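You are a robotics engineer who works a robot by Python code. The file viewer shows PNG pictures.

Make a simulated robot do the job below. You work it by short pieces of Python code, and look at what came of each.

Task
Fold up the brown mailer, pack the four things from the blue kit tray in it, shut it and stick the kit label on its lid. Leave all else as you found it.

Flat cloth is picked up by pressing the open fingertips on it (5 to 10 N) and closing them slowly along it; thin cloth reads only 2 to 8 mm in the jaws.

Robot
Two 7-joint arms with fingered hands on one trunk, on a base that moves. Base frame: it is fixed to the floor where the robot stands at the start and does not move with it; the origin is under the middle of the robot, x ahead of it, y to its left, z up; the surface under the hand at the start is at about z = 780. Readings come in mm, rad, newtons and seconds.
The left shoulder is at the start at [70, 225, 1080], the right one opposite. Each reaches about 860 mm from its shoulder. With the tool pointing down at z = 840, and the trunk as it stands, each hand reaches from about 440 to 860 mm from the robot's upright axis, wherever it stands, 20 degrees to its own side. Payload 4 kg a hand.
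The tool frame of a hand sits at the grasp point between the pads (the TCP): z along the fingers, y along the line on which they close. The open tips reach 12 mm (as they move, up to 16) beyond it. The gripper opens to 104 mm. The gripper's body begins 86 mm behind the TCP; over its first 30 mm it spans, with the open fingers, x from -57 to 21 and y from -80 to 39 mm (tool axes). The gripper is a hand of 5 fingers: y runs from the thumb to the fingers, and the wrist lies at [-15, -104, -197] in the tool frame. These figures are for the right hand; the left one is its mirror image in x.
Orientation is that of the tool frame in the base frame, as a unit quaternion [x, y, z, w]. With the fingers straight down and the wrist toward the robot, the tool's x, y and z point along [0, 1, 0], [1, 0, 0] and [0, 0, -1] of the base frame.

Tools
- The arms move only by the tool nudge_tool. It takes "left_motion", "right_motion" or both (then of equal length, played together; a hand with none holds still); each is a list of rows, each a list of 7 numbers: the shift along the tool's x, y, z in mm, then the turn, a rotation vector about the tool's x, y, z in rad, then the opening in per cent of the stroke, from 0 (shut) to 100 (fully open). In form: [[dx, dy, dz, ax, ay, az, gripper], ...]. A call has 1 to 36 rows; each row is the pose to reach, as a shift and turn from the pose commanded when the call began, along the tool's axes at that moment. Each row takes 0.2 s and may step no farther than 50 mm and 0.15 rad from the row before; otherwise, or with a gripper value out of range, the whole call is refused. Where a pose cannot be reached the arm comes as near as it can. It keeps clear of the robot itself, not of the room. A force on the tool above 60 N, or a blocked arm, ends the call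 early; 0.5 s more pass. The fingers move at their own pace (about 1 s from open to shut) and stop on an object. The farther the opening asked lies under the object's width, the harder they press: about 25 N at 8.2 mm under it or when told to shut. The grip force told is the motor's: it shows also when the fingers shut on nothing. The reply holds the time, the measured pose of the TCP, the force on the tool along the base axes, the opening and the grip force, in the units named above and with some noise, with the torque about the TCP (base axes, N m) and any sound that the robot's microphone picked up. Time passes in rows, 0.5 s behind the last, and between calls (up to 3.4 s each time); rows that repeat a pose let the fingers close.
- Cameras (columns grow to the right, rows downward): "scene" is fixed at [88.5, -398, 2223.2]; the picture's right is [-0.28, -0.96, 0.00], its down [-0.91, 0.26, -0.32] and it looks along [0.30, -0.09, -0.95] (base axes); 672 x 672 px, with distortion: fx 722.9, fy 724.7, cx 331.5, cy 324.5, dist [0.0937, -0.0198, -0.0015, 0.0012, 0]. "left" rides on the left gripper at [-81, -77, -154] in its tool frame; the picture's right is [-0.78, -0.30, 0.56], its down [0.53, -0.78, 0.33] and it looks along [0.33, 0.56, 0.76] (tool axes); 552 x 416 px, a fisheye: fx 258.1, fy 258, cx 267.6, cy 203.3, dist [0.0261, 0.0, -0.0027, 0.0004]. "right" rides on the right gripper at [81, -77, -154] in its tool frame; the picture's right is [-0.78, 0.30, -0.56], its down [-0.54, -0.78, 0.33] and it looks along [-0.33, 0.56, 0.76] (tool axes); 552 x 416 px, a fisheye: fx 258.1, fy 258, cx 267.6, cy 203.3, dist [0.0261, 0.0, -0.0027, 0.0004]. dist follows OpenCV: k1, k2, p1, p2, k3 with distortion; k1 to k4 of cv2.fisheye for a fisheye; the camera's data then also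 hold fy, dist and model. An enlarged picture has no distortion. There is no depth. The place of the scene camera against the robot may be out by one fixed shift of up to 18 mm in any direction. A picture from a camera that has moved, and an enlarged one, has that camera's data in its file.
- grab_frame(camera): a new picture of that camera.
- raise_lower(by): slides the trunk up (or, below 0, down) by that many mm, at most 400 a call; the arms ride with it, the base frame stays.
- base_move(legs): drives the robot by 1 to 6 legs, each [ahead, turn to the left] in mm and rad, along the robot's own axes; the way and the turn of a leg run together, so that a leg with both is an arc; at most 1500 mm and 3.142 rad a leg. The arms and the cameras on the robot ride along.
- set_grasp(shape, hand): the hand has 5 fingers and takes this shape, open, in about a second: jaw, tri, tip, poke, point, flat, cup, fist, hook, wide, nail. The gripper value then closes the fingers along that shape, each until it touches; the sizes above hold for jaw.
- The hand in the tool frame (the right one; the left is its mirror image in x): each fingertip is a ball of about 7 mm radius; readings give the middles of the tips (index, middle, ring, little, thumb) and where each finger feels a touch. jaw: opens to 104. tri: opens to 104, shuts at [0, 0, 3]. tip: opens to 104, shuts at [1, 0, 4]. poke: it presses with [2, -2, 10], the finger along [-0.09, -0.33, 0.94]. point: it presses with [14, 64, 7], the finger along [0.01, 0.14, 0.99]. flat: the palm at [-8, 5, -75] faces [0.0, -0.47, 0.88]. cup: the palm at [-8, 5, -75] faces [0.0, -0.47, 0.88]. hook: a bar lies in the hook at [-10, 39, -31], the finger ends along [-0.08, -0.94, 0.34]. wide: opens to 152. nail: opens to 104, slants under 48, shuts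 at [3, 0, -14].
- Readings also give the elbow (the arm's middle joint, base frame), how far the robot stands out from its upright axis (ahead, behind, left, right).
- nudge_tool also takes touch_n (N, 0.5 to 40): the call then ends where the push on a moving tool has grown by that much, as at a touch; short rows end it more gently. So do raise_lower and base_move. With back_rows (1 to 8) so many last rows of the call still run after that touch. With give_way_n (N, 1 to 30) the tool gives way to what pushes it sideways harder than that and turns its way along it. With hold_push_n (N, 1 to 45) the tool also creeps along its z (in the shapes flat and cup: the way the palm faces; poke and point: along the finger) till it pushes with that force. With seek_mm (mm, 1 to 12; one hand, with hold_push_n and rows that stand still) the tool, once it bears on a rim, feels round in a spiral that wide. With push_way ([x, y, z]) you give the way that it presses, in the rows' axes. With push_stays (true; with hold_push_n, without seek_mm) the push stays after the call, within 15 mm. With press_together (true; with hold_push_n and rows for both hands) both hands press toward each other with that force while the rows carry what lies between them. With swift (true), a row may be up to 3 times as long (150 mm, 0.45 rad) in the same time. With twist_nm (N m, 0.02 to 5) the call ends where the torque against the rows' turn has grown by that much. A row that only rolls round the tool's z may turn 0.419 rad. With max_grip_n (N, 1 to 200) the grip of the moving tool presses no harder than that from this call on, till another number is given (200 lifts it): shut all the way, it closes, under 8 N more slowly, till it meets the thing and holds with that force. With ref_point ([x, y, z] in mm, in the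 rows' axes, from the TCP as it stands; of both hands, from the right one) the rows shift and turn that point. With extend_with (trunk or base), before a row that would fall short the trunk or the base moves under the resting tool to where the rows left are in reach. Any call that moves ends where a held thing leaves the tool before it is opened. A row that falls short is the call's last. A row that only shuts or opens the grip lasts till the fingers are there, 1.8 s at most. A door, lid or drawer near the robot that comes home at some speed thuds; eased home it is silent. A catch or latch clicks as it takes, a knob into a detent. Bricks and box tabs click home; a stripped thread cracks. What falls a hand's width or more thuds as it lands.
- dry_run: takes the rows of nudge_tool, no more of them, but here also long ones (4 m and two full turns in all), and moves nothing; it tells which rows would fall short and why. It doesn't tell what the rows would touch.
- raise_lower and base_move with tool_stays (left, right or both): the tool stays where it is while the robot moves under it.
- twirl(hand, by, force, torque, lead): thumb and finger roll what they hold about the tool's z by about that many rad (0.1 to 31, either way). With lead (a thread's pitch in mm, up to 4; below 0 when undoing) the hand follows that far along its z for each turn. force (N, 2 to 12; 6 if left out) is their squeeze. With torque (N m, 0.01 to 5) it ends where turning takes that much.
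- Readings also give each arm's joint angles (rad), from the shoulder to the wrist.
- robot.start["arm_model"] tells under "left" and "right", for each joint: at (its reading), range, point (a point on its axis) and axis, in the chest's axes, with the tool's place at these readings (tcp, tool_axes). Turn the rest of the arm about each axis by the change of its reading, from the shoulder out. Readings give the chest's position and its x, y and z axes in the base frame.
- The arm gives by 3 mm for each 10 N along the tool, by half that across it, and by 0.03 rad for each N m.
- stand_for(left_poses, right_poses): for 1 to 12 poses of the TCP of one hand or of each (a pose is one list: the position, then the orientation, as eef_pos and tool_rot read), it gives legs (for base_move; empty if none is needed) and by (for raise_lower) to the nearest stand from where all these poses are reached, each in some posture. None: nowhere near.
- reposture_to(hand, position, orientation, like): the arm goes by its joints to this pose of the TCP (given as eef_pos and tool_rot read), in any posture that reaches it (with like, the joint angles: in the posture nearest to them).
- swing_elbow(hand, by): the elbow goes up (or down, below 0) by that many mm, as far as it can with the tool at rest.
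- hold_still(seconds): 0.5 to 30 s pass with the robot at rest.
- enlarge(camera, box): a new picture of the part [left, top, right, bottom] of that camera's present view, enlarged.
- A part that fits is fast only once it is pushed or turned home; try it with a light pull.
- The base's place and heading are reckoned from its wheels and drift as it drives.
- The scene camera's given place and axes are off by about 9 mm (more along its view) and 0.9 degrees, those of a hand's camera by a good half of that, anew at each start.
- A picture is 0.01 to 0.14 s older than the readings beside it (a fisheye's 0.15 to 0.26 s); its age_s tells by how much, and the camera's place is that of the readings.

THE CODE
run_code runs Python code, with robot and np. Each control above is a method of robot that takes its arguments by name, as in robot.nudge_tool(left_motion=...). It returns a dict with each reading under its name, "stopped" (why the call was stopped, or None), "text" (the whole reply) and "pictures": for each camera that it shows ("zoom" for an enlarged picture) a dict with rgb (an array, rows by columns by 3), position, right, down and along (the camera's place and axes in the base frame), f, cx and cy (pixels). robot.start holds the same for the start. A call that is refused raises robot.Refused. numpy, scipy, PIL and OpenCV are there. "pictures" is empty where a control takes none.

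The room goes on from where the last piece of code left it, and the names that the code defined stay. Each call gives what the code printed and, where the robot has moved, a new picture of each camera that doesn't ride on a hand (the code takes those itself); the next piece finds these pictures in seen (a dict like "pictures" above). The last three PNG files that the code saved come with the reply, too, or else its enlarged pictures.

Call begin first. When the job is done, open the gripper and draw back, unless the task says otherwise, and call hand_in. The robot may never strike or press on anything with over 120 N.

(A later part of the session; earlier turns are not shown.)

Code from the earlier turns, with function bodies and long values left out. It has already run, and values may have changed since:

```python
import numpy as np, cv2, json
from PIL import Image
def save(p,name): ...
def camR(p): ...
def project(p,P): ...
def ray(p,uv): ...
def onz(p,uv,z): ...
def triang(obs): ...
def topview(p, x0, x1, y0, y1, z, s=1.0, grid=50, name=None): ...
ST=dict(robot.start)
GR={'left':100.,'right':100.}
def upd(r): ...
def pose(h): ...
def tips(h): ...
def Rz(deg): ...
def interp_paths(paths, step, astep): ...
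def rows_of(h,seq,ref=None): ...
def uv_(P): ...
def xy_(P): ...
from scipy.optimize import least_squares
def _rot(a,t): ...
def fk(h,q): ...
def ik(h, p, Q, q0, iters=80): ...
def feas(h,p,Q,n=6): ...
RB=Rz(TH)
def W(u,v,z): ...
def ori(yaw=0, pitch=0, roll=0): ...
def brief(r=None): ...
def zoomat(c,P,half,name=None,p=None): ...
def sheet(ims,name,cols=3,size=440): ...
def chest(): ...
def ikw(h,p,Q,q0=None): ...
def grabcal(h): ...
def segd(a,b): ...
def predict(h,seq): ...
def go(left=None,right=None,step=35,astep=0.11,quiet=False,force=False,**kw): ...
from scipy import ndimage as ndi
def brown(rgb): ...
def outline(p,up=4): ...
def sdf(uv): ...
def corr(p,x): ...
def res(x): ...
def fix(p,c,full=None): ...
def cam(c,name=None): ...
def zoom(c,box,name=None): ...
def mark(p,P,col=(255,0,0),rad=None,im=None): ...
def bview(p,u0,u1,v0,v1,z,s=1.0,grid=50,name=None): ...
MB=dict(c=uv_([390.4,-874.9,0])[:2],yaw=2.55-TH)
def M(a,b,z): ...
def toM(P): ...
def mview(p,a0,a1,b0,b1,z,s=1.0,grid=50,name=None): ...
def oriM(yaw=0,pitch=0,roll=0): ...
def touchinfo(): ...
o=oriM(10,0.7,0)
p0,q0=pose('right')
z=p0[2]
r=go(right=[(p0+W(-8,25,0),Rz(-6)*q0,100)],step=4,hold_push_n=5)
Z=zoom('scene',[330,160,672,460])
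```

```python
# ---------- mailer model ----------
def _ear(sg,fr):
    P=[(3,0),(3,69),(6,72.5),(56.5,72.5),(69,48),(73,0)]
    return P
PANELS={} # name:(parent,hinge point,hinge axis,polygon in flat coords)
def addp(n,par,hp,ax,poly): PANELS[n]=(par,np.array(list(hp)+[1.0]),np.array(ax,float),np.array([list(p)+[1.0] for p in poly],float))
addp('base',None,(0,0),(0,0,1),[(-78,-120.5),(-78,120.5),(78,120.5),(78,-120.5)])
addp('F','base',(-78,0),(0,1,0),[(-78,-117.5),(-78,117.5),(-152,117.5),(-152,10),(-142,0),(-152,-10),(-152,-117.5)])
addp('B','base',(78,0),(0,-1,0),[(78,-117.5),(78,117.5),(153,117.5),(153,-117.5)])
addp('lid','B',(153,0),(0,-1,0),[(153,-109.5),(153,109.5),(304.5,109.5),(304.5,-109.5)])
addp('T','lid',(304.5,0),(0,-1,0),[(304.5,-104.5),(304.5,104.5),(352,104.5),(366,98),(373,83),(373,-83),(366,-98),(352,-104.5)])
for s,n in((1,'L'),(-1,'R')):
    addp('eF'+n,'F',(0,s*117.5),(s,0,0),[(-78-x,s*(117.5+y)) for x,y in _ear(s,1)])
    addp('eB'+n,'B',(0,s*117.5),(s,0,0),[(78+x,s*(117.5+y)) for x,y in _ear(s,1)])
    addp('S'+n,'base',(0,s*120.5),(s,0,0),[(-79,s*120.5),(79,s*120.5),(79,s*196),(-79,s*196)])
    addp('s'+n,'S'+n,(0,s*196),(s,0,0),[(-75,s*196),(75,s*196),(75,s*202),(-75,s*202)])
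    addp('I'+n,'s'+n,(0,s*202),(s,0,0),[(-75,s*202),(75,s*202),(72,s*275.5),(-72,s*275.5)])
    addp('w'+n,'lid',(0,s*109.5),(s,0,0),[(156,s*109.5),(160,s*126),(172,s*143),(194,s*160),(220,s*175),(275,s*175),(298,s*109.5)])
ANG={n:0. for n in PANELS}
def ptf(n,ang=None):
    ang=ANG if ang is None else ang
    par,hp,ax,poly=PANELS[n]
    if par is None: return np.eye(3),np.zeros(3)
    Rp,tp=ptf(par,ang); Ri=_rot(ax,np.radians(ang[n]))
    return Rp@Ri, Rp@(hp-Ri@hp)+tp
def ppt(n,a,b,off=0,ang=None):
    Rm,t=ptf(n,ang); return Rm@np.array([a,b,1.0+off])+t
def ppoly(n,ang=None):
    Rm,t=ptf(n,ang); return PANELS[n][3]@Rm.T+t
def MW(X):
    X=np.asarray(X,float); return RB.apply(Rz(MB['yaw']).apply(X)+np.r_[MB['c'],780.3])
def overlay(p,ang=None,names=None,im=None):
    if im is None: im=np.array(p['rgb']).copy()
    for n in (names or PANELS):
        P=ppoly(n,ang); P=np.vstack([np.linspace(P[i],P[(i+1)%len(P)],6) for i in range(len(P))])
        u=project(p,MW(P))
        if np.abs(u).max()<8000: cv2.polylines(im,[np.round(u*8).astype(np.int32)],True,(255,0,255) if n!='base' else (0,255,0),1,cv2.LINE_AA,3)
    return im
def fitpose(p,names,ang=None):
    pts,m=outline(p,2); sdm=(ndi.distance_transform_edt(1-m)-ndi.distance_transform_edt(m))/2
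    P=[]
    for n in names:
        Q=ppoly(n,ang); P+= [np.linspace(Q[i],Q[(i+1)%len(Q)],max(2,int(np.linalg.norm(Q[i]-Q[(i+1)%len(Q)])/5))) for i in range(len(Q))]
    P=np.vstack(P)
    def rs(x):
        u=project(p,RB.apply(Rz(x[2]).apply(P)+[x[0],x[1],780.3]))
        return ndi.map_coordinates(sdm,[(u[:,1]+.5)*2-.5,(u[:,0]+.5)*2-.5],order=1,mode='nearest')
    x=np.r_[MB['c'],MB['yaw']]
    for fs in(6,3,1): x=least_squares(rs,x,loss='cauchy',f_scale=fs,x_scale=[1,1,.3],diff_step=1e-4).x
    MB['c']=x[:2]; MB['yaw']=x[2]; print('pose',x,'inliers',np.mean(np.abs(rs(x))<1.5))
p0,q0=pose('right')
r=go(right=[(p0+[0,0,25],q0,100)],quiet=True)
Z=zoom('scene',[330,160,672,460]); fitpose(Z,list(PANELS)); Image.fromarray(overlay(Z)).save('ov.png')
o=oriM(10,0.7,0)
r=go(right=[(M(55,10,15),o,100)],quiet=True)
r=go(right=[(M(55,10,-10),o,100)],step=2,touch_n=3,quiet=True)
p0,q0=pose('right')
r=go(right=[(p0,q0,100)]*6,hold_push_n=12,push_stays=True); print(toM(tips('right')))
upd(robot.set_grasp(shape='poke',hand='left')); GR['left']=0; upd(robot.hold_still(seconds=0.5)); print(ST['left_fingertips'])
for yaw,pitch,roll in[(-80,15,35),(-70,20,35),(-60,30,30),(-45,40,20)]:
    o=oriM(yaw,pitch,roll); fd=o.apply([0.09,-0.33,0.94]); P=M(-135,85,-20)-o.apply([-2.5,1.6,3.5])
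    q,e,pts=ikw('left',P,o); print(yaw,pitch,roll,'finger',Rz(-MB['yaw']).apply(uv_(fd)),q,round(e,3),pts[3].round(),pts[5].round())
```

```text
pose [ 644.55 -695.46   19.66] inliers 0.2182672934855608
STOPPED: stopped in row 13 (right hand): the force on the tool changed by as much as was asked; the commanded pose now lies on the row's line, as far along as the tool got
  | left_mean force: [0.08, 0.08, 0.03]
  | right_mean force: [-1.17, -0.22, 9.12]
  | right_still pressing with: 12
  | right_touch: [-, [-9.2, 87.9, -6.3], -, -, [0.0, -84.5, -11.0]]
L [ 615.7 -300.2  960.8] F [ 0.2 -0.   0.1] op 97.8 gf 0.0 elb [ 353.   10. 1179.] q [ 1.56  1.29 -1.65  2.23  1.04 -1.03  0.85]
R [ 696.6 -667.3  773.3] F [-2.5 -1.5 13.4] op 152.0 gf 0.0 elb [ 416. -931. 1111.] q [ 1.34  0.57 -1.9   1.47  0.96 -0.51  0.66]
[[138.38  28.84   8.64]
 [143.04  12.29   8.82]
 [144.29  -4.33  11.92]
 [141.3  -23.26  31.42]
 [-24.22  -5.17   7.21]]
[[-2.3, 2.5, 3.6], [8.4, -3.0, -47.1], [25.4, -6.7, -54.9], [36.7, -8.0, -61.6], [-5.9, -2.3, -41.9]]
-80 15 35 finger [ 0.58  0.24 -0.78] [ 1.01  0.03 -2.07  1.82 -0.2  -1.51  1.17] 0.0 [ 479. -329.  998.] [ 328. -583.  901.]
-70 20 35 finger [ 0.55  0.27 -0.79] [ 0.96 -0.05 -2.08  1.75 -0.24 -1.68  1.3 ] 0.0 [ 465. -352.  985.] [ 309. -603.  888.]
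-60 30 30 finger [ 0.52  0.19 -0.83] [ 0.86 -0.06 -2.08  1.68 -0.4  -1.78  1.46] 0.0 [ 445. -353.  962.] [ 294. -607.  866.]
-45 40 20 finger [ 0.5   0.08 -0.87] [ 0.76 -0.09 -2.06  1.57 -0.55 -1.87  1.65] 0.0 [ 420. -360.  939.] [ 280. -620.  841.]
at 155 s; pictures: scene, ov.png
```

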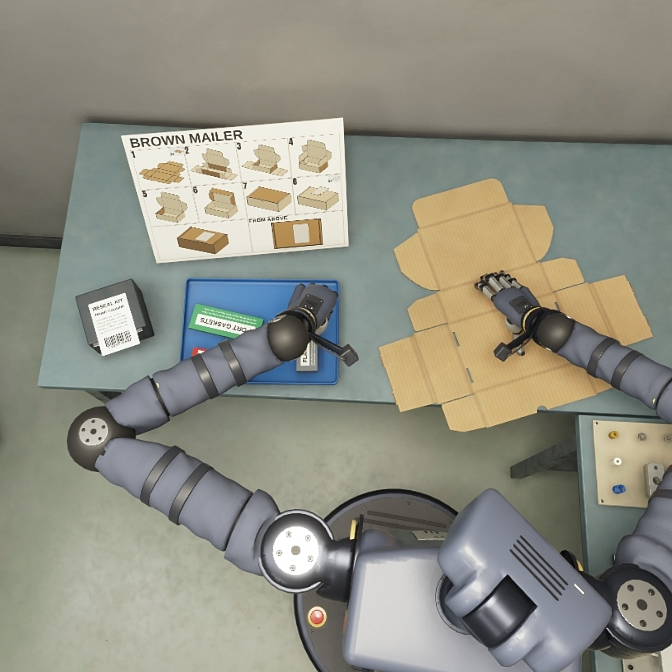

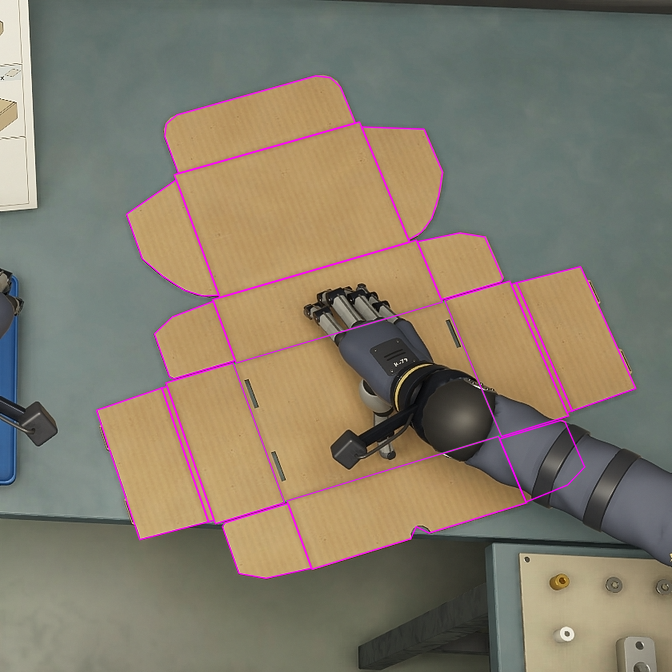

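```python
TIP={('left','poke'):np.array([-2.4,2.0,3.5]),('right','poke'):np.array([2.4,2.0,3.5]),('left','point'):np.array([-14.7,64.5,0]),('right','point'):np.array([14.7,64.5,0])}
def tw(h,X,o,g=None,off=None):
    if off is None: off=TIP[(h,ST[h+'_shape'])]
    return (MW(X)-o.apply(off),o,GR[h] if g is None else g)
def arcF(th,r=60,d=8.5,b=85):
    t=np.radians(th); return np.array([-78-r*np.cos(t)-d*np.sin(t),b,1+r*np.sin(t)-d*np.cos(t)])
o=oriM(-85,15,35)
r=go(left=[tw('left',(-170,200,130),oriM(-70,10,20)),tw('left',(-185,90,50),o)]); 
r=go(left=[tw('left',(-180,88,-24),o)],step=15); print(toM(tips('left')))
Z=zoomat('scene',M(-120,80,0),70); p=cam('left'); sheet([mark(Z,tips('left')[0],rad=7),zoomat('left',tips('left')[0],100)],'a.png',2,600)
```

```text
PLAN WARN left ik err 0.089 col dist 1000000000 [ 1.09 -0.03 -2.03  2.04 -0.11 -1.67  1.09]
Traceback (most recent call last):
  File "code27", line 9, in <module>
    r=go(left=[tw('left',(-170,200,130),oriM(-70,10,20)),tw('left',(-185,90,50),o)]);
  File "code16", line 20, in go
    if not force: raise RuntimeError('plan')
                  ^^^^^^^^^^^^^^^^^^^^^^^^^^
RuntimeError: plan
at 155 s; pictures: none, as the robot has not moved
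```

```python
def dry(h,wps,step=45,astep=0.14):
    d=interp_paths({h:wps},step,astep)[h]
    if len(d)>36: d=[d[int(i)] for i in np.linspace(0,len(d)-1,36)]
    r=robot.dry_run(**{h+'_motion':rows_of(h,d)}); print(r['text'][:900])
def trace(h,wps):
    q=np.array(ST[h+'_joint angles'])
    for p,Q,g in interp_paths({h:wps},50,0.15)[h]:
        q,e,pts=ikw(h,p,Q,q); print(uv_(p).round(),q,round(e,3),pts[3].round(),pts[5].round())
wp=[tw('left',(-170,200,130),oriM(-70,10,20)),tw('left',(-185,90,50),o),tw('left',(-180,88,-24),o)]
trace('left',wp); dry('left',wp)
```

```text
[ 587. -337.  954.] [ 1.54  1.24 -1.67  2.36  0.89 -1.08  0.98] 0.0 [ 368.    0. 1176.] [ 488. -285. 1148.]
[ 559. -375.  948.] [ 1.5   1.14 -1.69  2.46  0.74 -1.17  1.1 ] 0.0 [ 396.  -17. 1169.] [ 454. -320. 1137.]
[ 530. -412.  941.] [ 1.44  0.98 -1.68  2.49  0.63 -1.28  1.17] 0.038 [ 434.  -50. 1154.] [ 433. -359. 1127.]
[ 502. -449.  934.] [ 1.35  0.78 -1.66  2.49  0.54 -1.45  1.2 ] 0.08 [ 473. -100. 1127.] [ 410. -404. 1115.]
[ 473. -487.  927.] [ 1.26  0.56 -1.66  2.49  0.42 -1.64  1.21] 0.089 [ 499. -162. 1091.] [ 373. -446. 1102.]
[ 445. -524.  921.] [ 1.18  0.36 -1.71  2.49  0.29 -1.81  1.21] 0.063 [ 508. -224. 1060.] [ 330. -476. 1090.]
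[ 416. -562.  914.] [ 1.15  0.2  -1.79  2.49  0.2  -1.92  1.21] 0.009 [ 508. -277. 1046.] [ 289. -494. 1083.]
[ 424. -598.  887.] [ 1.16  0.12 -1.9   2.36  0.09 -1.85  1.19] 0.0 [ 507. -303. 1043.] [ 286. -522. 1047.]
[ 431. -634.  861.] [ 1.15  0.03 -1.99  2.21 -0.   -1.76  1.16] 0.0 [ 503. -331. 1040.] [ 286. -552. 1009.]
[ 439. -670.  834.] [ 1.14 -0.06 -2.06  2.04 -0.07 -1.68  1.14] 0.0 [ 495. -359. 1035.] [ 287. -581.  971.]
[ 441. -670.  797.] [ 1.09 -0.06 -2.13  1.95 -0.13 -1.61  1.19] 0.0 [ 487. -357. 1020.] [ 289. -581.  934.]
[ 444. -670.  760.] [ 1.04 -0.06 -2.18  1.85 -0.19 -1.55  1.24] 0.0 [ 478. -357. 1005.] [ 292. -581.  897.]
left hand would fall short: row 4, 5, 6, 7, 8, 9, 10, 11 (row 4: joint 4 at its end (1 is at the shoulder); short by 34.0 mm and 0.052 rad; another posture of the arm reaches the last pose; with extend_with the robot looks for a place from which the rows are in reach)
left fingertips at the last pose, as now bent (base frame): [[210.0, -780.0, 755.0], [189.0, -765.0, 799.0], [197.0, -756.0, 814.0], [202.0, -752.0, 825.0], [181.0, -770.0, 786.0]]
at 155 s; pictures: scene
```

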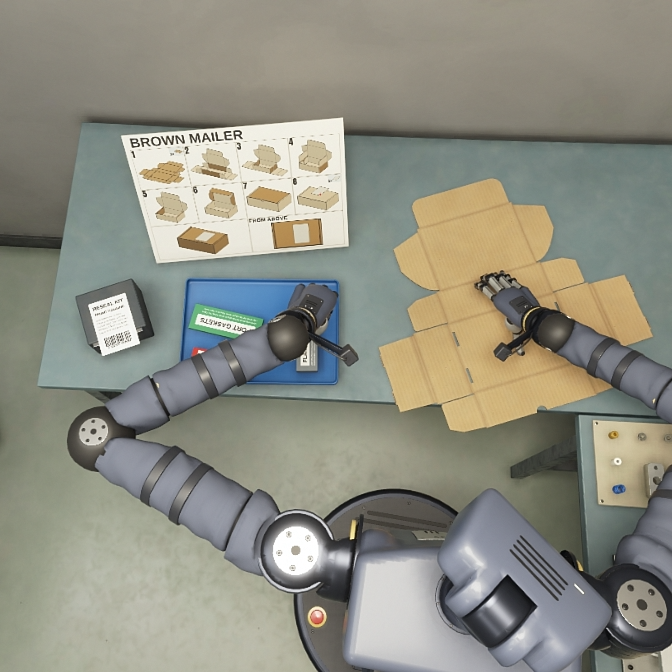

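```python
wp=[(W(620,-450,880),oriM(-70,10,15),0),(W(520,-560,840),oriM(-80,15,30),0),tw('left',(-185,95,35),o)]
dry('left',wp+[tw('left',(-180,88,-24),o)])
r=go(left=wp)
r=go(left=[tw('left',(-180,88,-24),o)],step=15); print(toM(tips('left')))
Z=zoomat('scene',M(-120,80,0),70); p=cam('left'); sheet([mark(Z,tips('left')[0],rad=7),zoomat('left',tips('left')[0],100)],'a.png',2,600)
```

```text
every row is in reach
left fingertips at the last pose, as now bent (base frame): [[210.0, -780.0, 755.0], [189.0, -765.0, 799.0], [197.0, -756.0, 814.0], [202.0, -752.0, 825.0], [181.0, -770.0, 786.0]]
  | right_still pressing with: 12
  | right_touch: [-, [-8.7, 86.9, -5.6], -, -, [0.2, -83.8, -10.7]]
L [ 437.4 -666.3  817.1] F [-0.9  0.5 -0.2] op 0.1 gf 0.0 elb [ 461. -322.  973.] q [ 0.91  0.05 -1.94  2.02 -0.26 -1.62  0.93]
R [ 697.1 -667.   773.7] F [-2.2 -1.  12.7] op 151.7 gf 0.0 elb [ 416. -931. 1111.] q [ 1.34  0.57 -1.9   1.48  0.96 -0.51  0.66]
  | right_still pressing with: 12
  | right_touch: [-, [-9.7, 86.3, -5.7], -, -, [0.1, -84.4, -9.9]]
L [ 445.1 -670.6  761.5] F [-0.7 -0.   0.6] op 0.1 gf 0.0 elb [ 450. -315.  959.] q [ 0.85  0.05 -2.    1.85 -0.34 -1.49  1.01]
R [ 696.3 -666.8  774.5] F [-1.5 -0.5 11.9] op 151.7 gf 0.0 elb [ 416. -931. 1111.] q [ 1.34  0.57 -1.9   1.47  0.96 -0.51  0.66]
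[[-180.58   88.83  -22.32]
 [-200.73  102.7    22.39]
 [-191.99  111.22   37.04]
 [-186.97  116.01   48.27]
 [-209.1    98.08   10.53]]
at 160 s; pictures: scene, a.png
```

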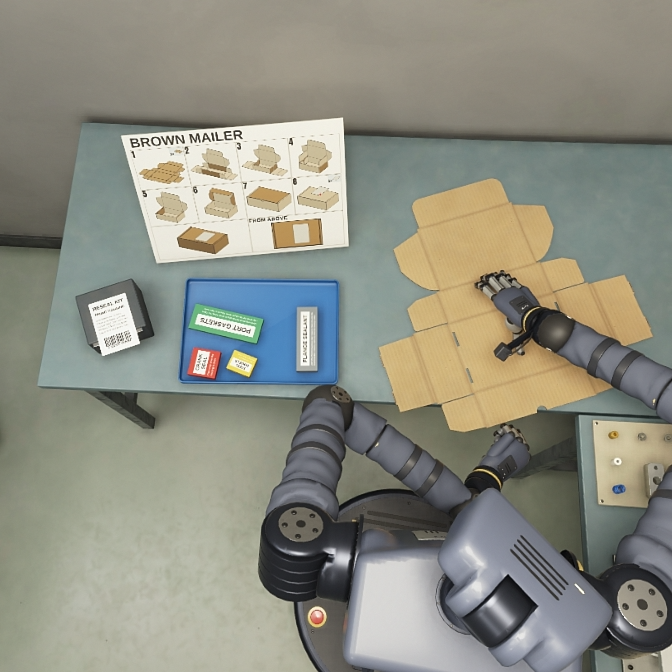

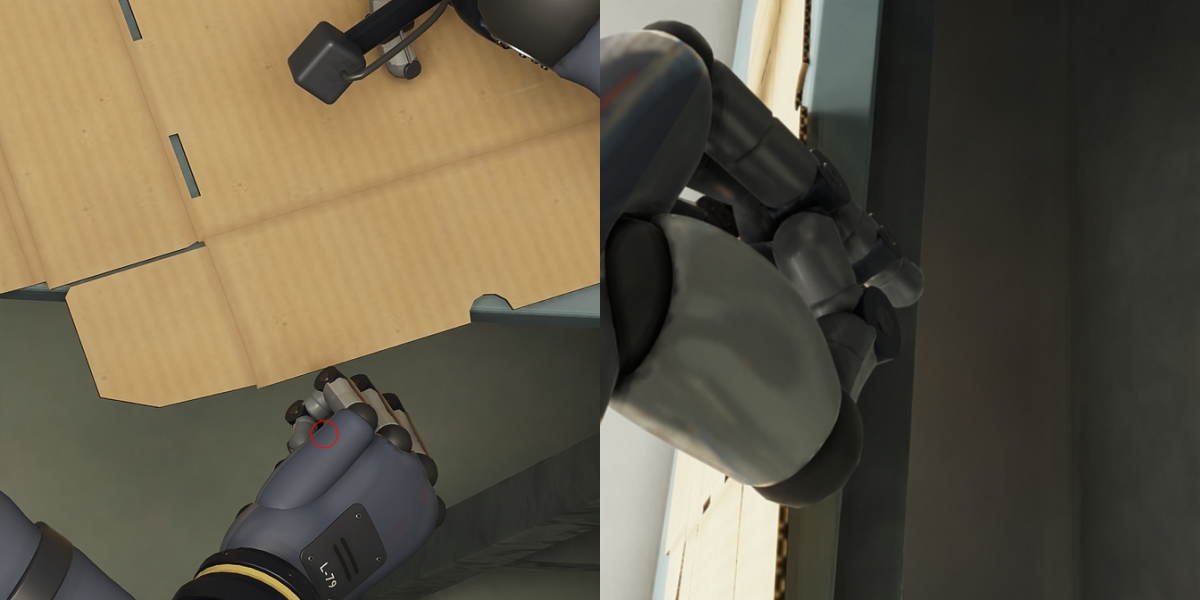

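```python
r=go(left=[tw('left',(-190,95,40),o),(M(-200,150,70),oriM(-60,0,15),0)],quiet=True)
upd(robot.set_grasp(shape='flat',hand='left')); upd(robot.hold_still(seconds=0.8)); print(ST['left_fingertips'],ST['left_opening'])
TIP[('left','flat')]=np.array([11,106,-19.]); TIP[('right','flat')]=np.array([-11,106,-19.])
o=oriM(-40,0,0)
wp=[tw('left',(-170,70,50),o),tw('left',(-180,58,-22),o)]
trace('left',wp); dry('left',wp)
```

```text
[[-11.6, 92.9, -21.0], [11.0, 101.5, -13.1], [33.0, 96.7, -24.1], [55.3, 75.4, -36.3], [-41.3, 56.6, -47.3]] 0.1
[ 390. -634.  836.] [ 0.69  0.03 -1.59  2.12  0.03 -1.94  1.13] 0.0 [ 414. -325.  928.] [ 291. -590. 1032.]
[ 374. -647.  824.] [ 0.62 -0.   -1.59  2.08 -0.03 -1.94  1.24] 0.0 [ 394. -332.  913.] [ 278. -600. 1020.]
[ 358. -660.  811.] [ 0.54 -0.03 -1.6   2.04 -0.1  -1.93  1.36] 0.0 [ 372. -339.  900.] [ 265. -610. 1009.]
[ 355. -668.  775.] [ 0.51 -0.02 -1.64  1.95 -0.13 -1.83  1.4 ] 0.0 [ 363. -334.  895.] [ 262. -617.  973.]
[ 352. -675.  739.] [ 0.48 -0.02 -1.68  1.84 -0.16 -1.73  1.44] 0.0 [ 355. -332.  890.] [ 260. -625.  937.]
left hand would fall short: row 3, 4, 5, 6 (row 3: the arm would meet the robot's body; short by 14.0 mm and 0.087 rad; another posture of the arm reaches the last pose; with extend_with the robot looks for a place from which the rows are in reach)
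left fingertips at the last pose, as now bent (base frame): [[186.0, -818.0, 761.0], [206.0, -806.0, 753.0], [217.0, -787.0, 764.0], [213.0, -756.0, 776.0], [138.0, -819.0, 787.0]]
at 164 s; pictures: scene
```

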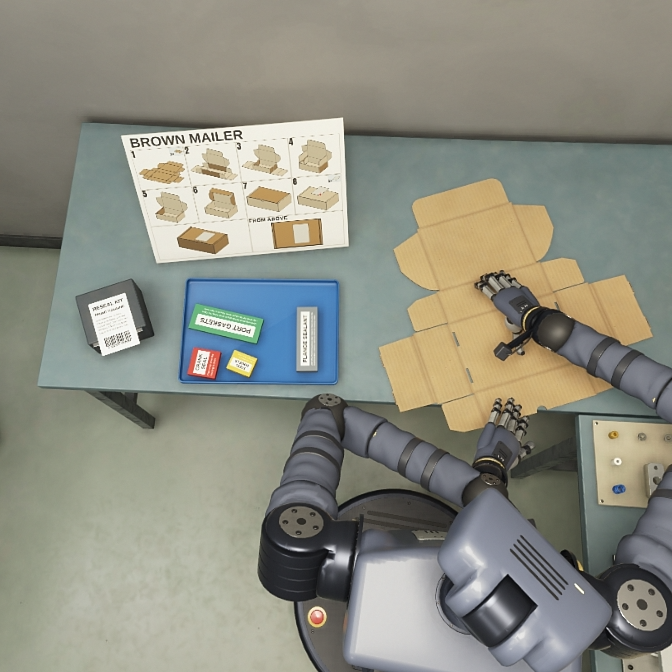

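```python
RING=np.array([33.5,97,-24.])
for yaw,pitch,roll in[(-50,0,0),(-55,-5,-5),(-60,0,-8),(-50,-12,-5)]:
    o=oriM(yaw,pitch,roll)
    wp=[tw('left',(-170,95,50),o,off=RING),tw('left',(-172,85,-20),o,off=RING),tw('left',(-135,85,-20),o,off=RING)]
    print(yaw,pitch,roll); dry('left',wp)
    print(toM(wp[-1][0]+o.apply(np.array(ST['left_fingertips']))).round())
```

```text
-50 0 0
left hand would fall short: row 2, 3, 4, 5 (row 2: the arm would meet the robot's body; short by 7.0 mm and 0.035 rad; another posture of the arm reaches the last pose; with extend_with the robot looks for a place from which the rows are in reach)
left fingertips at the last pose, as now bent (base frame): [[218.0, -808.0, 758.0], [240.0, -799.0, 750.0], [254.0, -782.0, 761.0], [256.0, -751.0, 773.0], [171.0, -800.0, 784.0]]
[[-172.   59.  -23.]
 [-149.   67.  -31.]
 [-136.   85.  -20.]
 [-132.  116.   -8.]
 [-218.   68.    3.]]
-55 -5 -5
every row is in reach
left fingertips at the last pose, as now bent (base frame): [[216.0, -805.0, 762.0], [237.0, -798.0, 752.0], [254.0, -782.0, 761.0], [260.0, -751.0, 773.0], [173.0, -793.0, 794.0]]
[[-174.   62.  -19.]
 [-152.   69.  -29.]
 [-136.   85.  -20.]
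 [-128.  115.   -8.]
 [-216.   74.   13.]]
-60 0 -8
every row is in reach
left fingertips at the last pose, as now bent (base frame): [[214.0, -801.0, 764.0], [236.0, -797.0, 753.0], [254.0, -782.0, 761.0], [263.0, -751.0, 770.0], [173.0, -783.0, 794.0]]
[[-176.   66.  -17.]
 [-153.   69.  -28.]
 [-136.   85.  -20.]
 [-126.  115.  -11.]
 [-217.   85.   13.]]
-50 -12 -5
every row is in reach
left fingertips at the last pose, as now bent (base frame): [[218.0, -808.0, 763.0], [238.0, -798.0, 751.0], [254.0, -782.0, 761.0], [258.0, -752.0, 776.0], [177.0, -804.0, 798.0]]
[[-172.   59.  -18.]
 [-151.   68.  -30.]
 [-136.   85.  -20.]
 [-130.  114.   -5.]
 [-212.   64.   17.]]
at 164 s; pictures: scene
```

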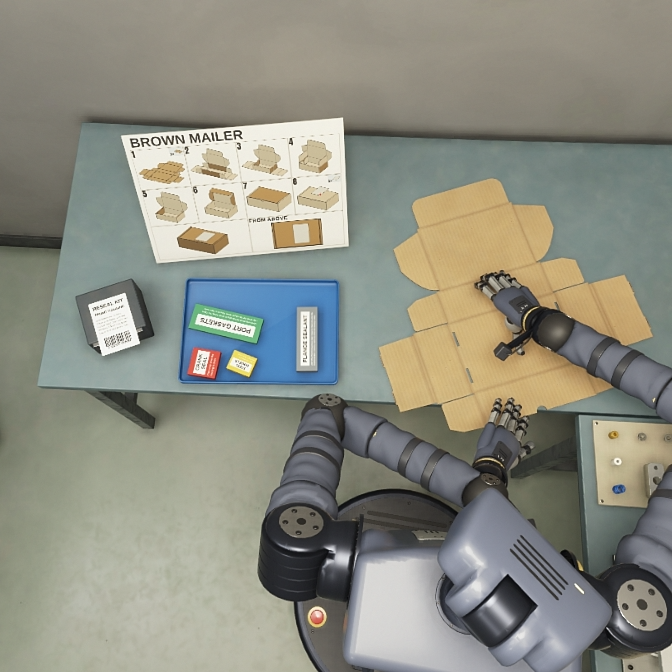

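```python
def hp_contact(h,o,panel,ang,a,b,side=-1,ref=2,use=(0,1,2,3),gap=8.5,g=None,ft=None):
    # put tip `ref` over flat coords (a,b) of panel; the most advanced tip touches. side=-1: outer (under) face, +1: inner face
    A=dict(ANG); A.update(ang); Rm,t=ptf(panel,A)
    ft=np.array(ST[h+'_fingertips']) if ft is None else ft
    T=Rz(-MB['yaw']).apply(uv_(o.apply(ft)))   # mailer-frame offsets
    n=Rm@np.array([0,0,side],float); X=Rm@np.array([a,b,1.0])+t
    tcp=X-T[ref]; d=min((tcp+T[i]-X)@n for i in use); tcp=tcp+n*(gap-d)
    return (MW(tcp),o,GR[h] if g is None else g)
o=oriM(-55,-5,-8)
r=go(left=[tw('left',(-172,90,50),o,off=RING)],quiet=True)
r=go(left=[tw('left',(-186,80,30),o,off=RING),tw('left',(-184,76,-24),o,off=RING)],step=15,quiet=True); print(toM(tips('left')))
r=go(left=[tw('left',(-139,76,-26),o,off=RING)],step=5,touch_n=4); print(toM(tips('left')))
for th in(10,25,45):
    r=go(left=[hp_contact('left',o,'F',{'F':th},-137,76),]*1,step=5)
Z=zoomat('scene',M(-80,40,0),100); sheet([Z,zoomat('left',tips('left')[0],130)],'a.png',2,660)
```

```text
[[-224.79   53.16  -20.63]
 [-202.23   58.28  -31.02]
 [-187.02   75.48  -24.24]
 [-179.05  105.79  -13.4 ]
 [-265.17   67.45   12.29]]
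STOPPED: stopped in row 7 (left hand): the force on the tool changed by as much as was asked; the commanded pose now lies on the row's line, as far along as the tool got
  | left_touch: [-, -, -, [59.4, 68.2, -50.4], -]
  | right_still pressing with: 12
  | right_touch: [-, [-8.9, 87.2, -5.3], -, -, [-0.2, -84.2, -10.5]]
  | stopped in row 7 (left hand): the force on the tool changed by as much as was asked; the commanded pose now lies on the row's line, as far along as the tool got
L [ 368.  -653.2  745. ] F [-1.6 -1.1 -1. ] op 0.1 gf 0.1 elb [ 378. -265.  899.] q [ 0.53  0.19 -1.55  1.99  0.08 -1.44  1.19]
R [ 696.3 -666.6  774.5] F [ 0.1 -0.9 12.4] op 152.0 gf 0.1 elb [ 416. -931. 1111.] q [ 1.34  0.57 -1.9   1.47  0.97 -0.51  0.66]
[[-198.55   50.36  -21.23]
 [-175.97   55.55  -31.54]
 [-160.81   72.76  -24.65]
 [-152.92  103.05  -13.69]
 [-239.06   64.48   11.59]]
  | left_touch: [-, -, -, [58.2, 70.0, -48.9], -]
  | right_still pressing with: 12
  | right_touch: [-, [-8.9, 87.2, -6.3], -, -, [-0.4, -83.1, -9.9]]
L [ 384.  -641.1  762.1] F [-7.  -0.2 -2.4] op 0.1 gf 0.2 elb [ 386. -255.  904.] q [ 0.55  0.23 -1.5   2.04  0.13 -1.45  1.17]
R [ 697.4 -666.2  775. ] F [ 4.5  1.5 11. ] op 151.8 gf 0.0 elb [ 414. -928. 1111.] q [ 1.35  0.56 -1.9   1.47  0.98 -0.52  0.65]
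  | left_touch: [-, -, -, [58.3, 72.2, -48.0], -]
  | right_still pressing with: 12
  | right_touch: [-, [-8.9, 87.0, -6.5], -, -, [-0.3, -84.0, -8.9]]
L [ 387.4 -644.1  774.7] F [-4.1 -0.4 -2.8] op 0.1 gf 0.0 elb [ 389. -261.  906.] q [ 0.57  0.21 -1.48  2.05  0.16 -1.5   1.16]
R [ 697.5 -667.1  775.6] F [ 3.1  0.1 11.3] op 151.8 gf 0.0 elb [ 414. -928. 1111.] q [ 1.35  0.56 -1.9   1.47  0.97 -0.52  0.66]
  | left_touch: [-, -, -, [59.8, 77.4, -42.8], -]
  | right_still pressing with: 12
  | right_touch: [-, [-8.7, 87.1, -5.9], -, -, [0.0, -84.7, -11.4]]
L [ 390.9 -644.7  795.7] F [-0.1 -1.7 -5.1] op 0.1 gf 0.1 elb [ 402. -266.  916.] q [ 0.6   0.2  -1.46  2.09  0.21 -1.55  1.16]
R [ 697.9 -666.8  775.7] F [ 1.6 -0.2 13.1] op 151.9 gf 0.0 elb [ 415. -927. 1112.] q [ 1.35  0.56 -1.9   1.46  0.98 -0.52  0.65]
at 174 s; pictures: scene, a.png
```

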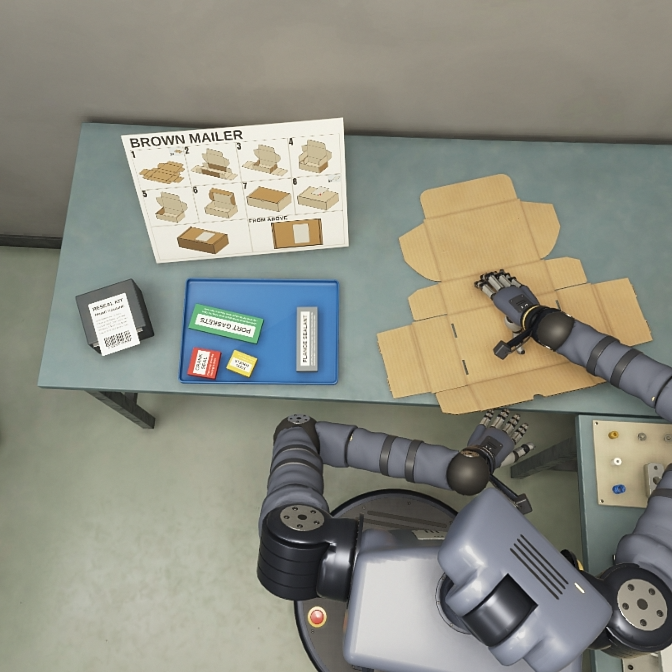

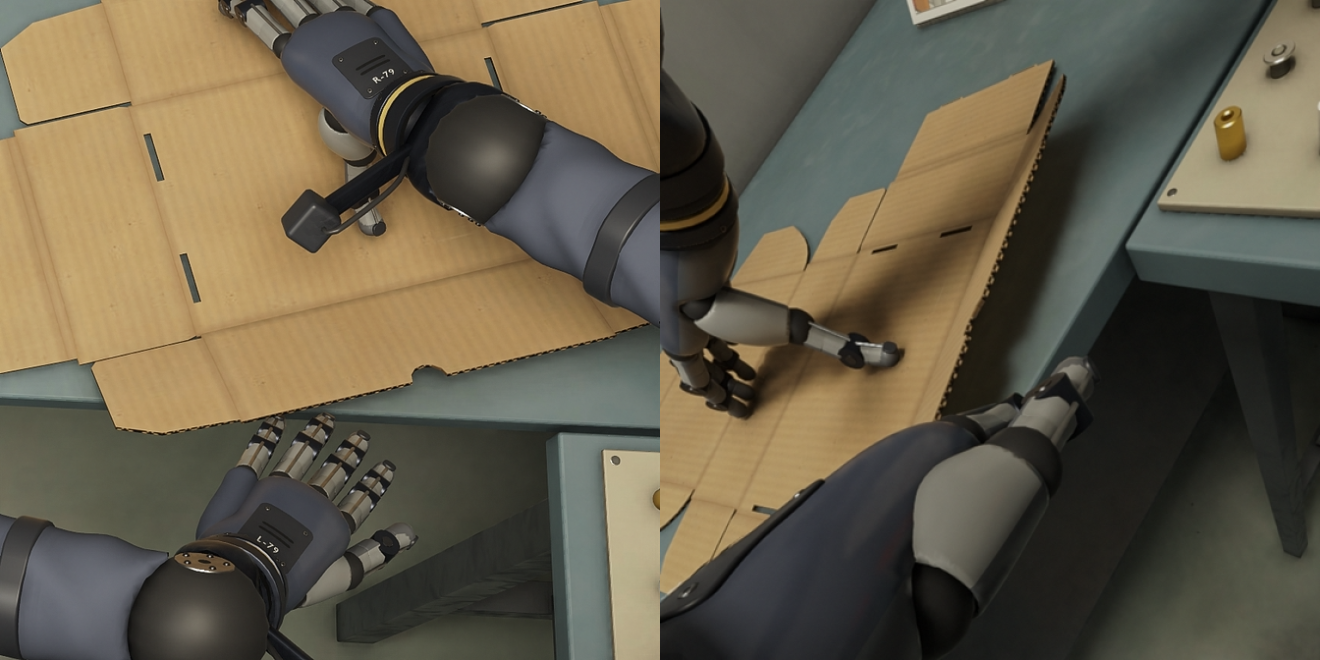

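```python
Z=zoom('scene',[330,160,672,460]); MB['c']=np.array([655.,-685]); MB['yaw']=14
fitpose(Z,['B','lid','T','eBL','eBR','IL','IR','wL','wR','SL']); 
ANG['F']=35
Image.fromarray(overlay(Z)).save('ov.png')
p=zoomat('right',M(-100,50,0),130); Image.fromarray(overlay(p,names=['F','eFL','base'])).save('r.png')
print(toM(tips('left')),toM(tips('right')))
```

```text
pose [ 655.44 -692.29   15.73] inliers 0.29751131221719457
[[-188.48   38.89   28.72]
 [-166.15   45.44   18.59]
 [-152.2    63.68   25.35]
 [-145.88   95.04   35.94]
 [-229.37   49.89   62.25]] [[126.25  38.24  10.58]
 [130.88  21.35   8.52]
 [134.4    5.55  13.84]
 [132.8  -13.53  33.37]
 [-34.39  -7.22  10.87]]
at 174 s; pictures: ov.png, r.png
```

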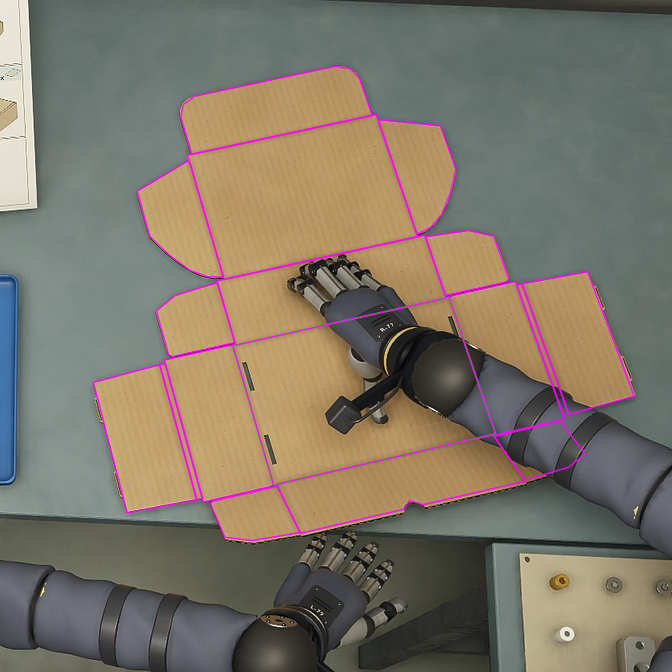

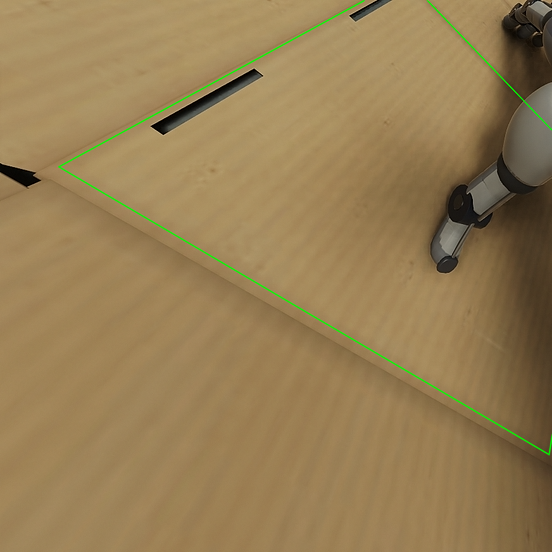

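```python
p0,q0=pose('left')
r=go(left=[(p0+RB.apply([-12,0,-22]),q0,0)],step=5)
def view2(names=None,half=110,at=(0,0,30),hands=('left','right'),hhalf=150,name='v.png',ov=True):
    Z=zoomat('scene',MW(at),half); ims=[overlay(Z,names=names) if ov else Z['rgb']]; out=[Z]
    for h in hands:
        p=zoomat(h,MW(at),hhalf); ims.append(overlay(p,names=names) if ov else p['rgb']); out.append(p)
    sheet(ims,name,len(ims),600 if len(ims)<3 else 520); return out
Z=zoom('scene',[330,160,672,460]); fitpose(Z,['B','lid','T','eBL','eBR','IL','IR','wL','wR','SL']); 
ANG['F']=15
V=view2(['F','eFL','eFR','base'],at=(-100,0,20),hands=('left',),hhalf=110)
```

```text
| left_touch: [-, -, -, [59.8, 82.1, -42.7], -]
  | right_still pressing with: 12
  | right_touch: [-, [-9.2, 87.6, -5.7], -, -, [-0.3, -84.4, -9.6]]
L [ 378.4 -642.   774.9] F [-3.6 -0.6 -0.6] op 0.1 gf 0.0 elb [ 388. -260.  908.] q [ 0.56  0.21 -1.5   2.07  0.13 -1.51  1.17]
R [ 696.5 -667.6  774.8] F [ 1.2  0.6 11.6] op 151.5 gf 0.1 elb [ 412. -929. 1109.] q [ 1.34  0.57 -1.9   1.47  0.96 -0.51  0.67]
pose [ 655.27 -691.99   15.72] inliers 0.30995475113122173
at 175 s; pictures: scene, v.png
```

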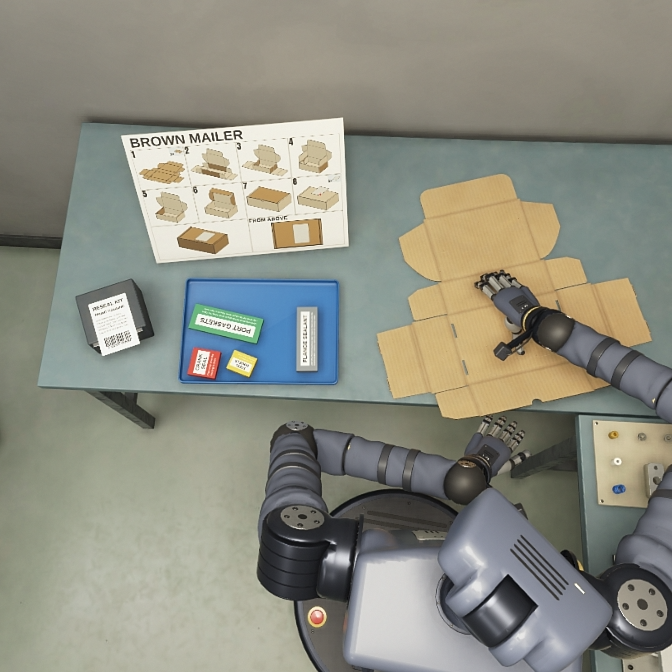

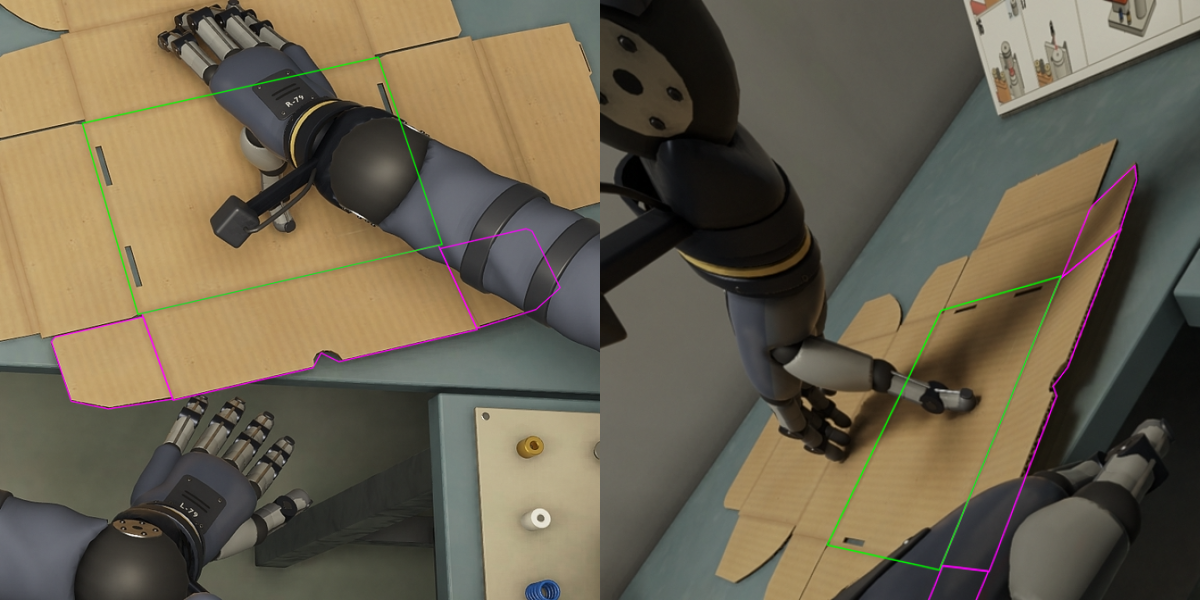

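```python
p0,q0=pose('left')
r=go(left=[(p0+RB.apply([-16,0,-8]),q0,0)],step=5)
ANG['F']=10
V=view2(['F','eFL','eFR','base'],at=(-100,0,20),hands=('left',),hhalf=90)
```

```text
| right_still pressing with: 12
  | right_touch: [-, [-8.8, 86.6, -7.6], -, -, [0.1, -84.7, -11.0]]
L [ 363.9 -642.8  767.7] F [-0.8  0.5  0. ] op 0.1 gf 0.0 elb [ 380. -262.  902.] q [ 0.53  0.2  -1.53  2.07  0.09 -1.52  1.19]
R [ 696.8 -667.4  774.3] F [ 0.9  0.3 13. ] op 152.1 gf 0.0 elb [ 414. -927. 1110.] q [ 1.34  0.57 -1.9   1.47  0.96 -0.51  0.67]
at 177 s; pictures: scene, v.png
```

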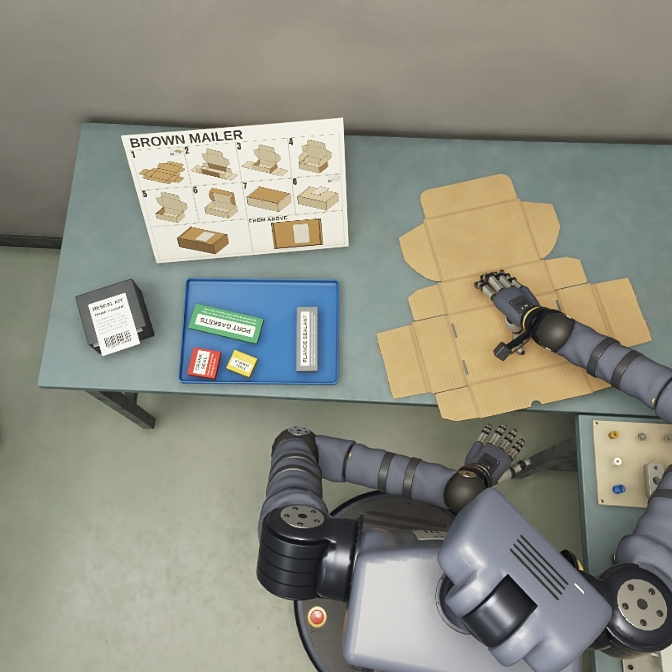

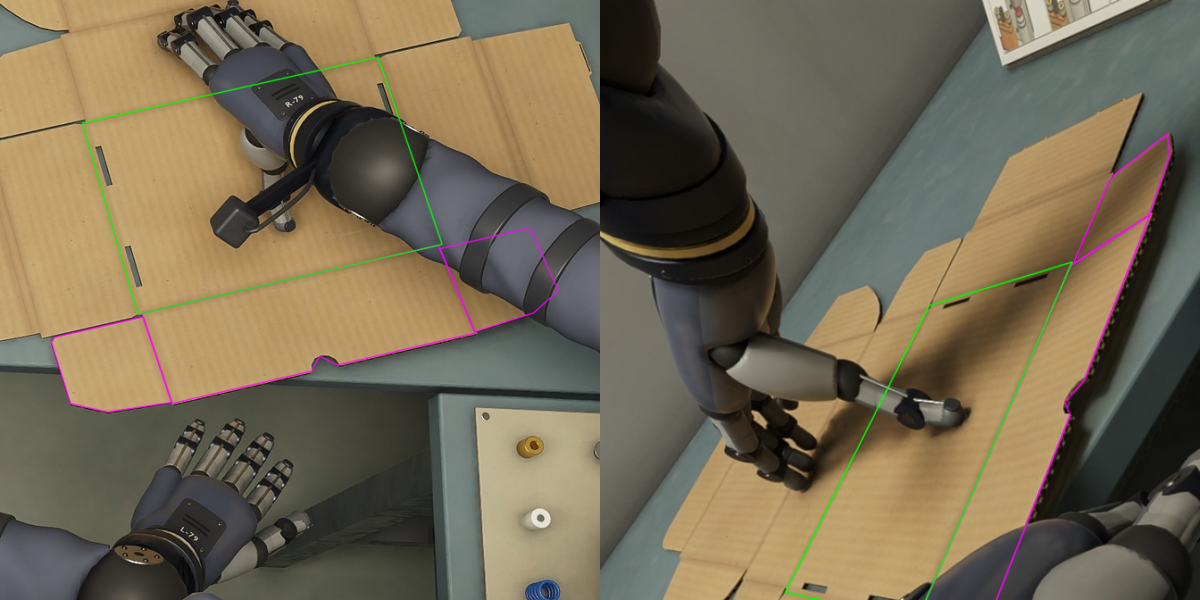

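```python
def Fm(h): return Rz(-MB['yaw']).apply(uv_(ST[h+'_contact_force'])).round(1)
def tch(h):
    t=[l for l in ST['text'].split('\n') if l.startswith(h+'_touch')]
    return t[0].split(':',1)[1] if t else ''
o=oriM(-46,0,-10)
w0=hp_contact('left',o,'F',{'F':2},-146,66)
print(toM(w0[0]+o.apply(np.array(ST['left_fingertips']))).round())
pre=(w0[0]+Rz(MB['yaw']).apply(W(-22,0,0)),o,0)
dry('left',[pre,w0])
r=go(left=[pre],step=10,quiet=True); r=go(left=[w0],step=4,touch_n=3); print(toM(tips('left')))
```

```text
[[-181.   38.   -8.]
 [-158.   46.  -18.]
 [-147.   66.  -13.]
 [-145.   98.   -5.]
 [-224.   48.   22.]]
every row is in reach
left fingertips at the last pose, as now bent (base frame): [[222.0, -818.0, 772.0], [244.0, -811.0, 762.0], [258.0, -792.0, 767.0], [261.0, -759.0, 775.0], [180.0, -806.0, 802.0]]
STOPPED: stopped in row 6 (left hand): the force on the tool changed by as much as was asked; the commanded pose now lies on the row's line, as far along as the tool got
  | left_touch: [-, -, [36.8, 105.0, -21.6], [55.6, 62.1, -58.1], -]
  | right_still pressing with: 12
  | right_touch: [-, [-9.6, 86.7, -6.6], -, -, [-0.6, -84.8, -11.1]]
  | stopped in row 6 (left hand): the force on the tool changed by as much as was asked; the commanded pose now lies on the row's line, as far along as the tool got
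L [ 392.5 -653.2  748.9] F [-1.1 -0.1  0.2] op 0.1 gf 0.1 elb [ 373. -255.  896.] q [ 0.51  0.23 -1.52  1.99 -0.02 -1.39  1.28]
R [ 696.7 -667.5  774.4] F [ 1.6 -0.2 12.6] op 152.0 gf 0.1 elb [ 413. -933. 1112.] q [ 1.34  0.57 -1.9   1.47  0.96 -0.51  0.67]
[[-182.06   36.72   -8.88]
 [-160.68   44.66  -18.88]
 [-148.66   63.72  -14.54]
 [-145.59   96.26   -4.84]
 [-225.81   46.92   22.03]]
at 180 s; pictures: scene
```

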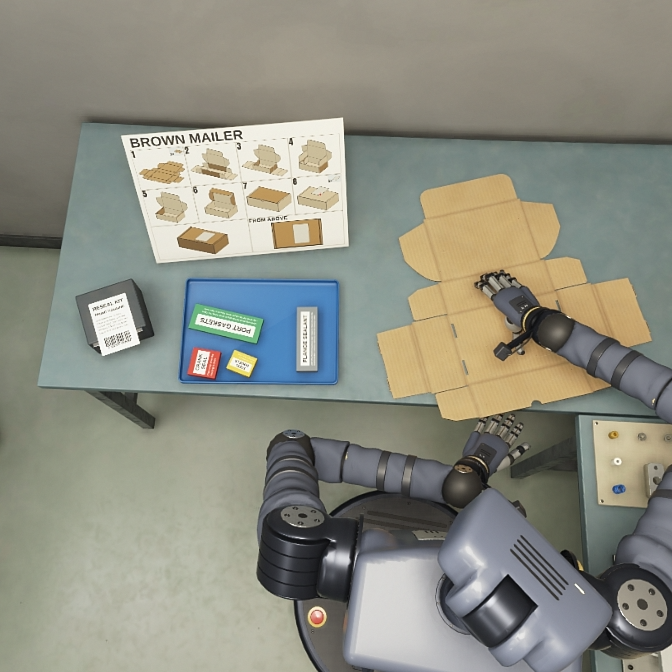

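```python
p0,q0=pose('left')
r=go(left=[(p0+RB.apply([-1,0,20]),q0,0)],step=4,quiet=True); print(Fm('left'),toM(tips('left'))[2:4].round(),tch('left'))
for th,a in((30,-143),(45,-140),(60,-138),(75,-137),(90,-137)):
    o=oriM(-44,0,-10)
    r=go(left=[hp_contact('left',o,'F',{'F':th},a+3,60-th*0.2)],step=4,quiet=True); print(th,Fm('left'),Fm('right'),toM(tips('left'))[1:4].round().tolist(),tch('left'))
    if r['stopped'] or np.linalg.norm(Fm('left'))>12: break
ANG['F']=th
V=view2(['F','eFL','eFR','base'],at=(-80,0,20),hands=('left',),hhalf=130,half=130)
```

```text
[-1.7 -0.5 -2.4] [[-150.   63.    6.]
 [-148.   97.   14.]]  [-, -, -, [56.5, 69.2, -50.4], -]
30 [-4.5  2.6 -3. ] [ 1.5 -0.6 12.2] [[-155.0, 38.0, 11.0], [-141.0, 56.0, 18.0], [-141.0, 90.0, 26.0]]  [-, -, -, [56.0, 69.2, -51.9], -]
45 [-2.3  0.6 -3.3] [ 0.8 -1.3 13.7] [[-141.0, 32.0, 27.0], [-129.0, 52.0, 32.0], [-128.0, 85.0, 40.0]]  [-, -, -, [56.6, 67.9, -51.9], -]
60 [-3.3  2.7 -2.8] [ 1.3 -0.4 12.3] [[-130.0, 28.0, 39.0], [-118.0, 47.0, 44.0], [-119.0, 81.0, 50.0]]  [-, -, -, [58.7, 76.6, -41.4], -]
75 [-3.3  0.5 -2.8] [ 1.6 -0.3 11.3] [[-113.0, 25.0, 48.0], [-101.0, 45.0, 53.0], [-101.0, 78.0, 61.0]]  [-, -, -, [59.0, 81.3, -37.3], -]
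90 [-3.4  0.6 -0.7] [ 0.3 -0.9 12.3] [[-101.0, 22.0, 50.0], [-88.0, 41.0, 58.0], [-86.0, 75.0, 66.0]]  [-, -, -, [60.2, 82.5, -36.2], -]
at 189 s; pictures: scene, v.png
```

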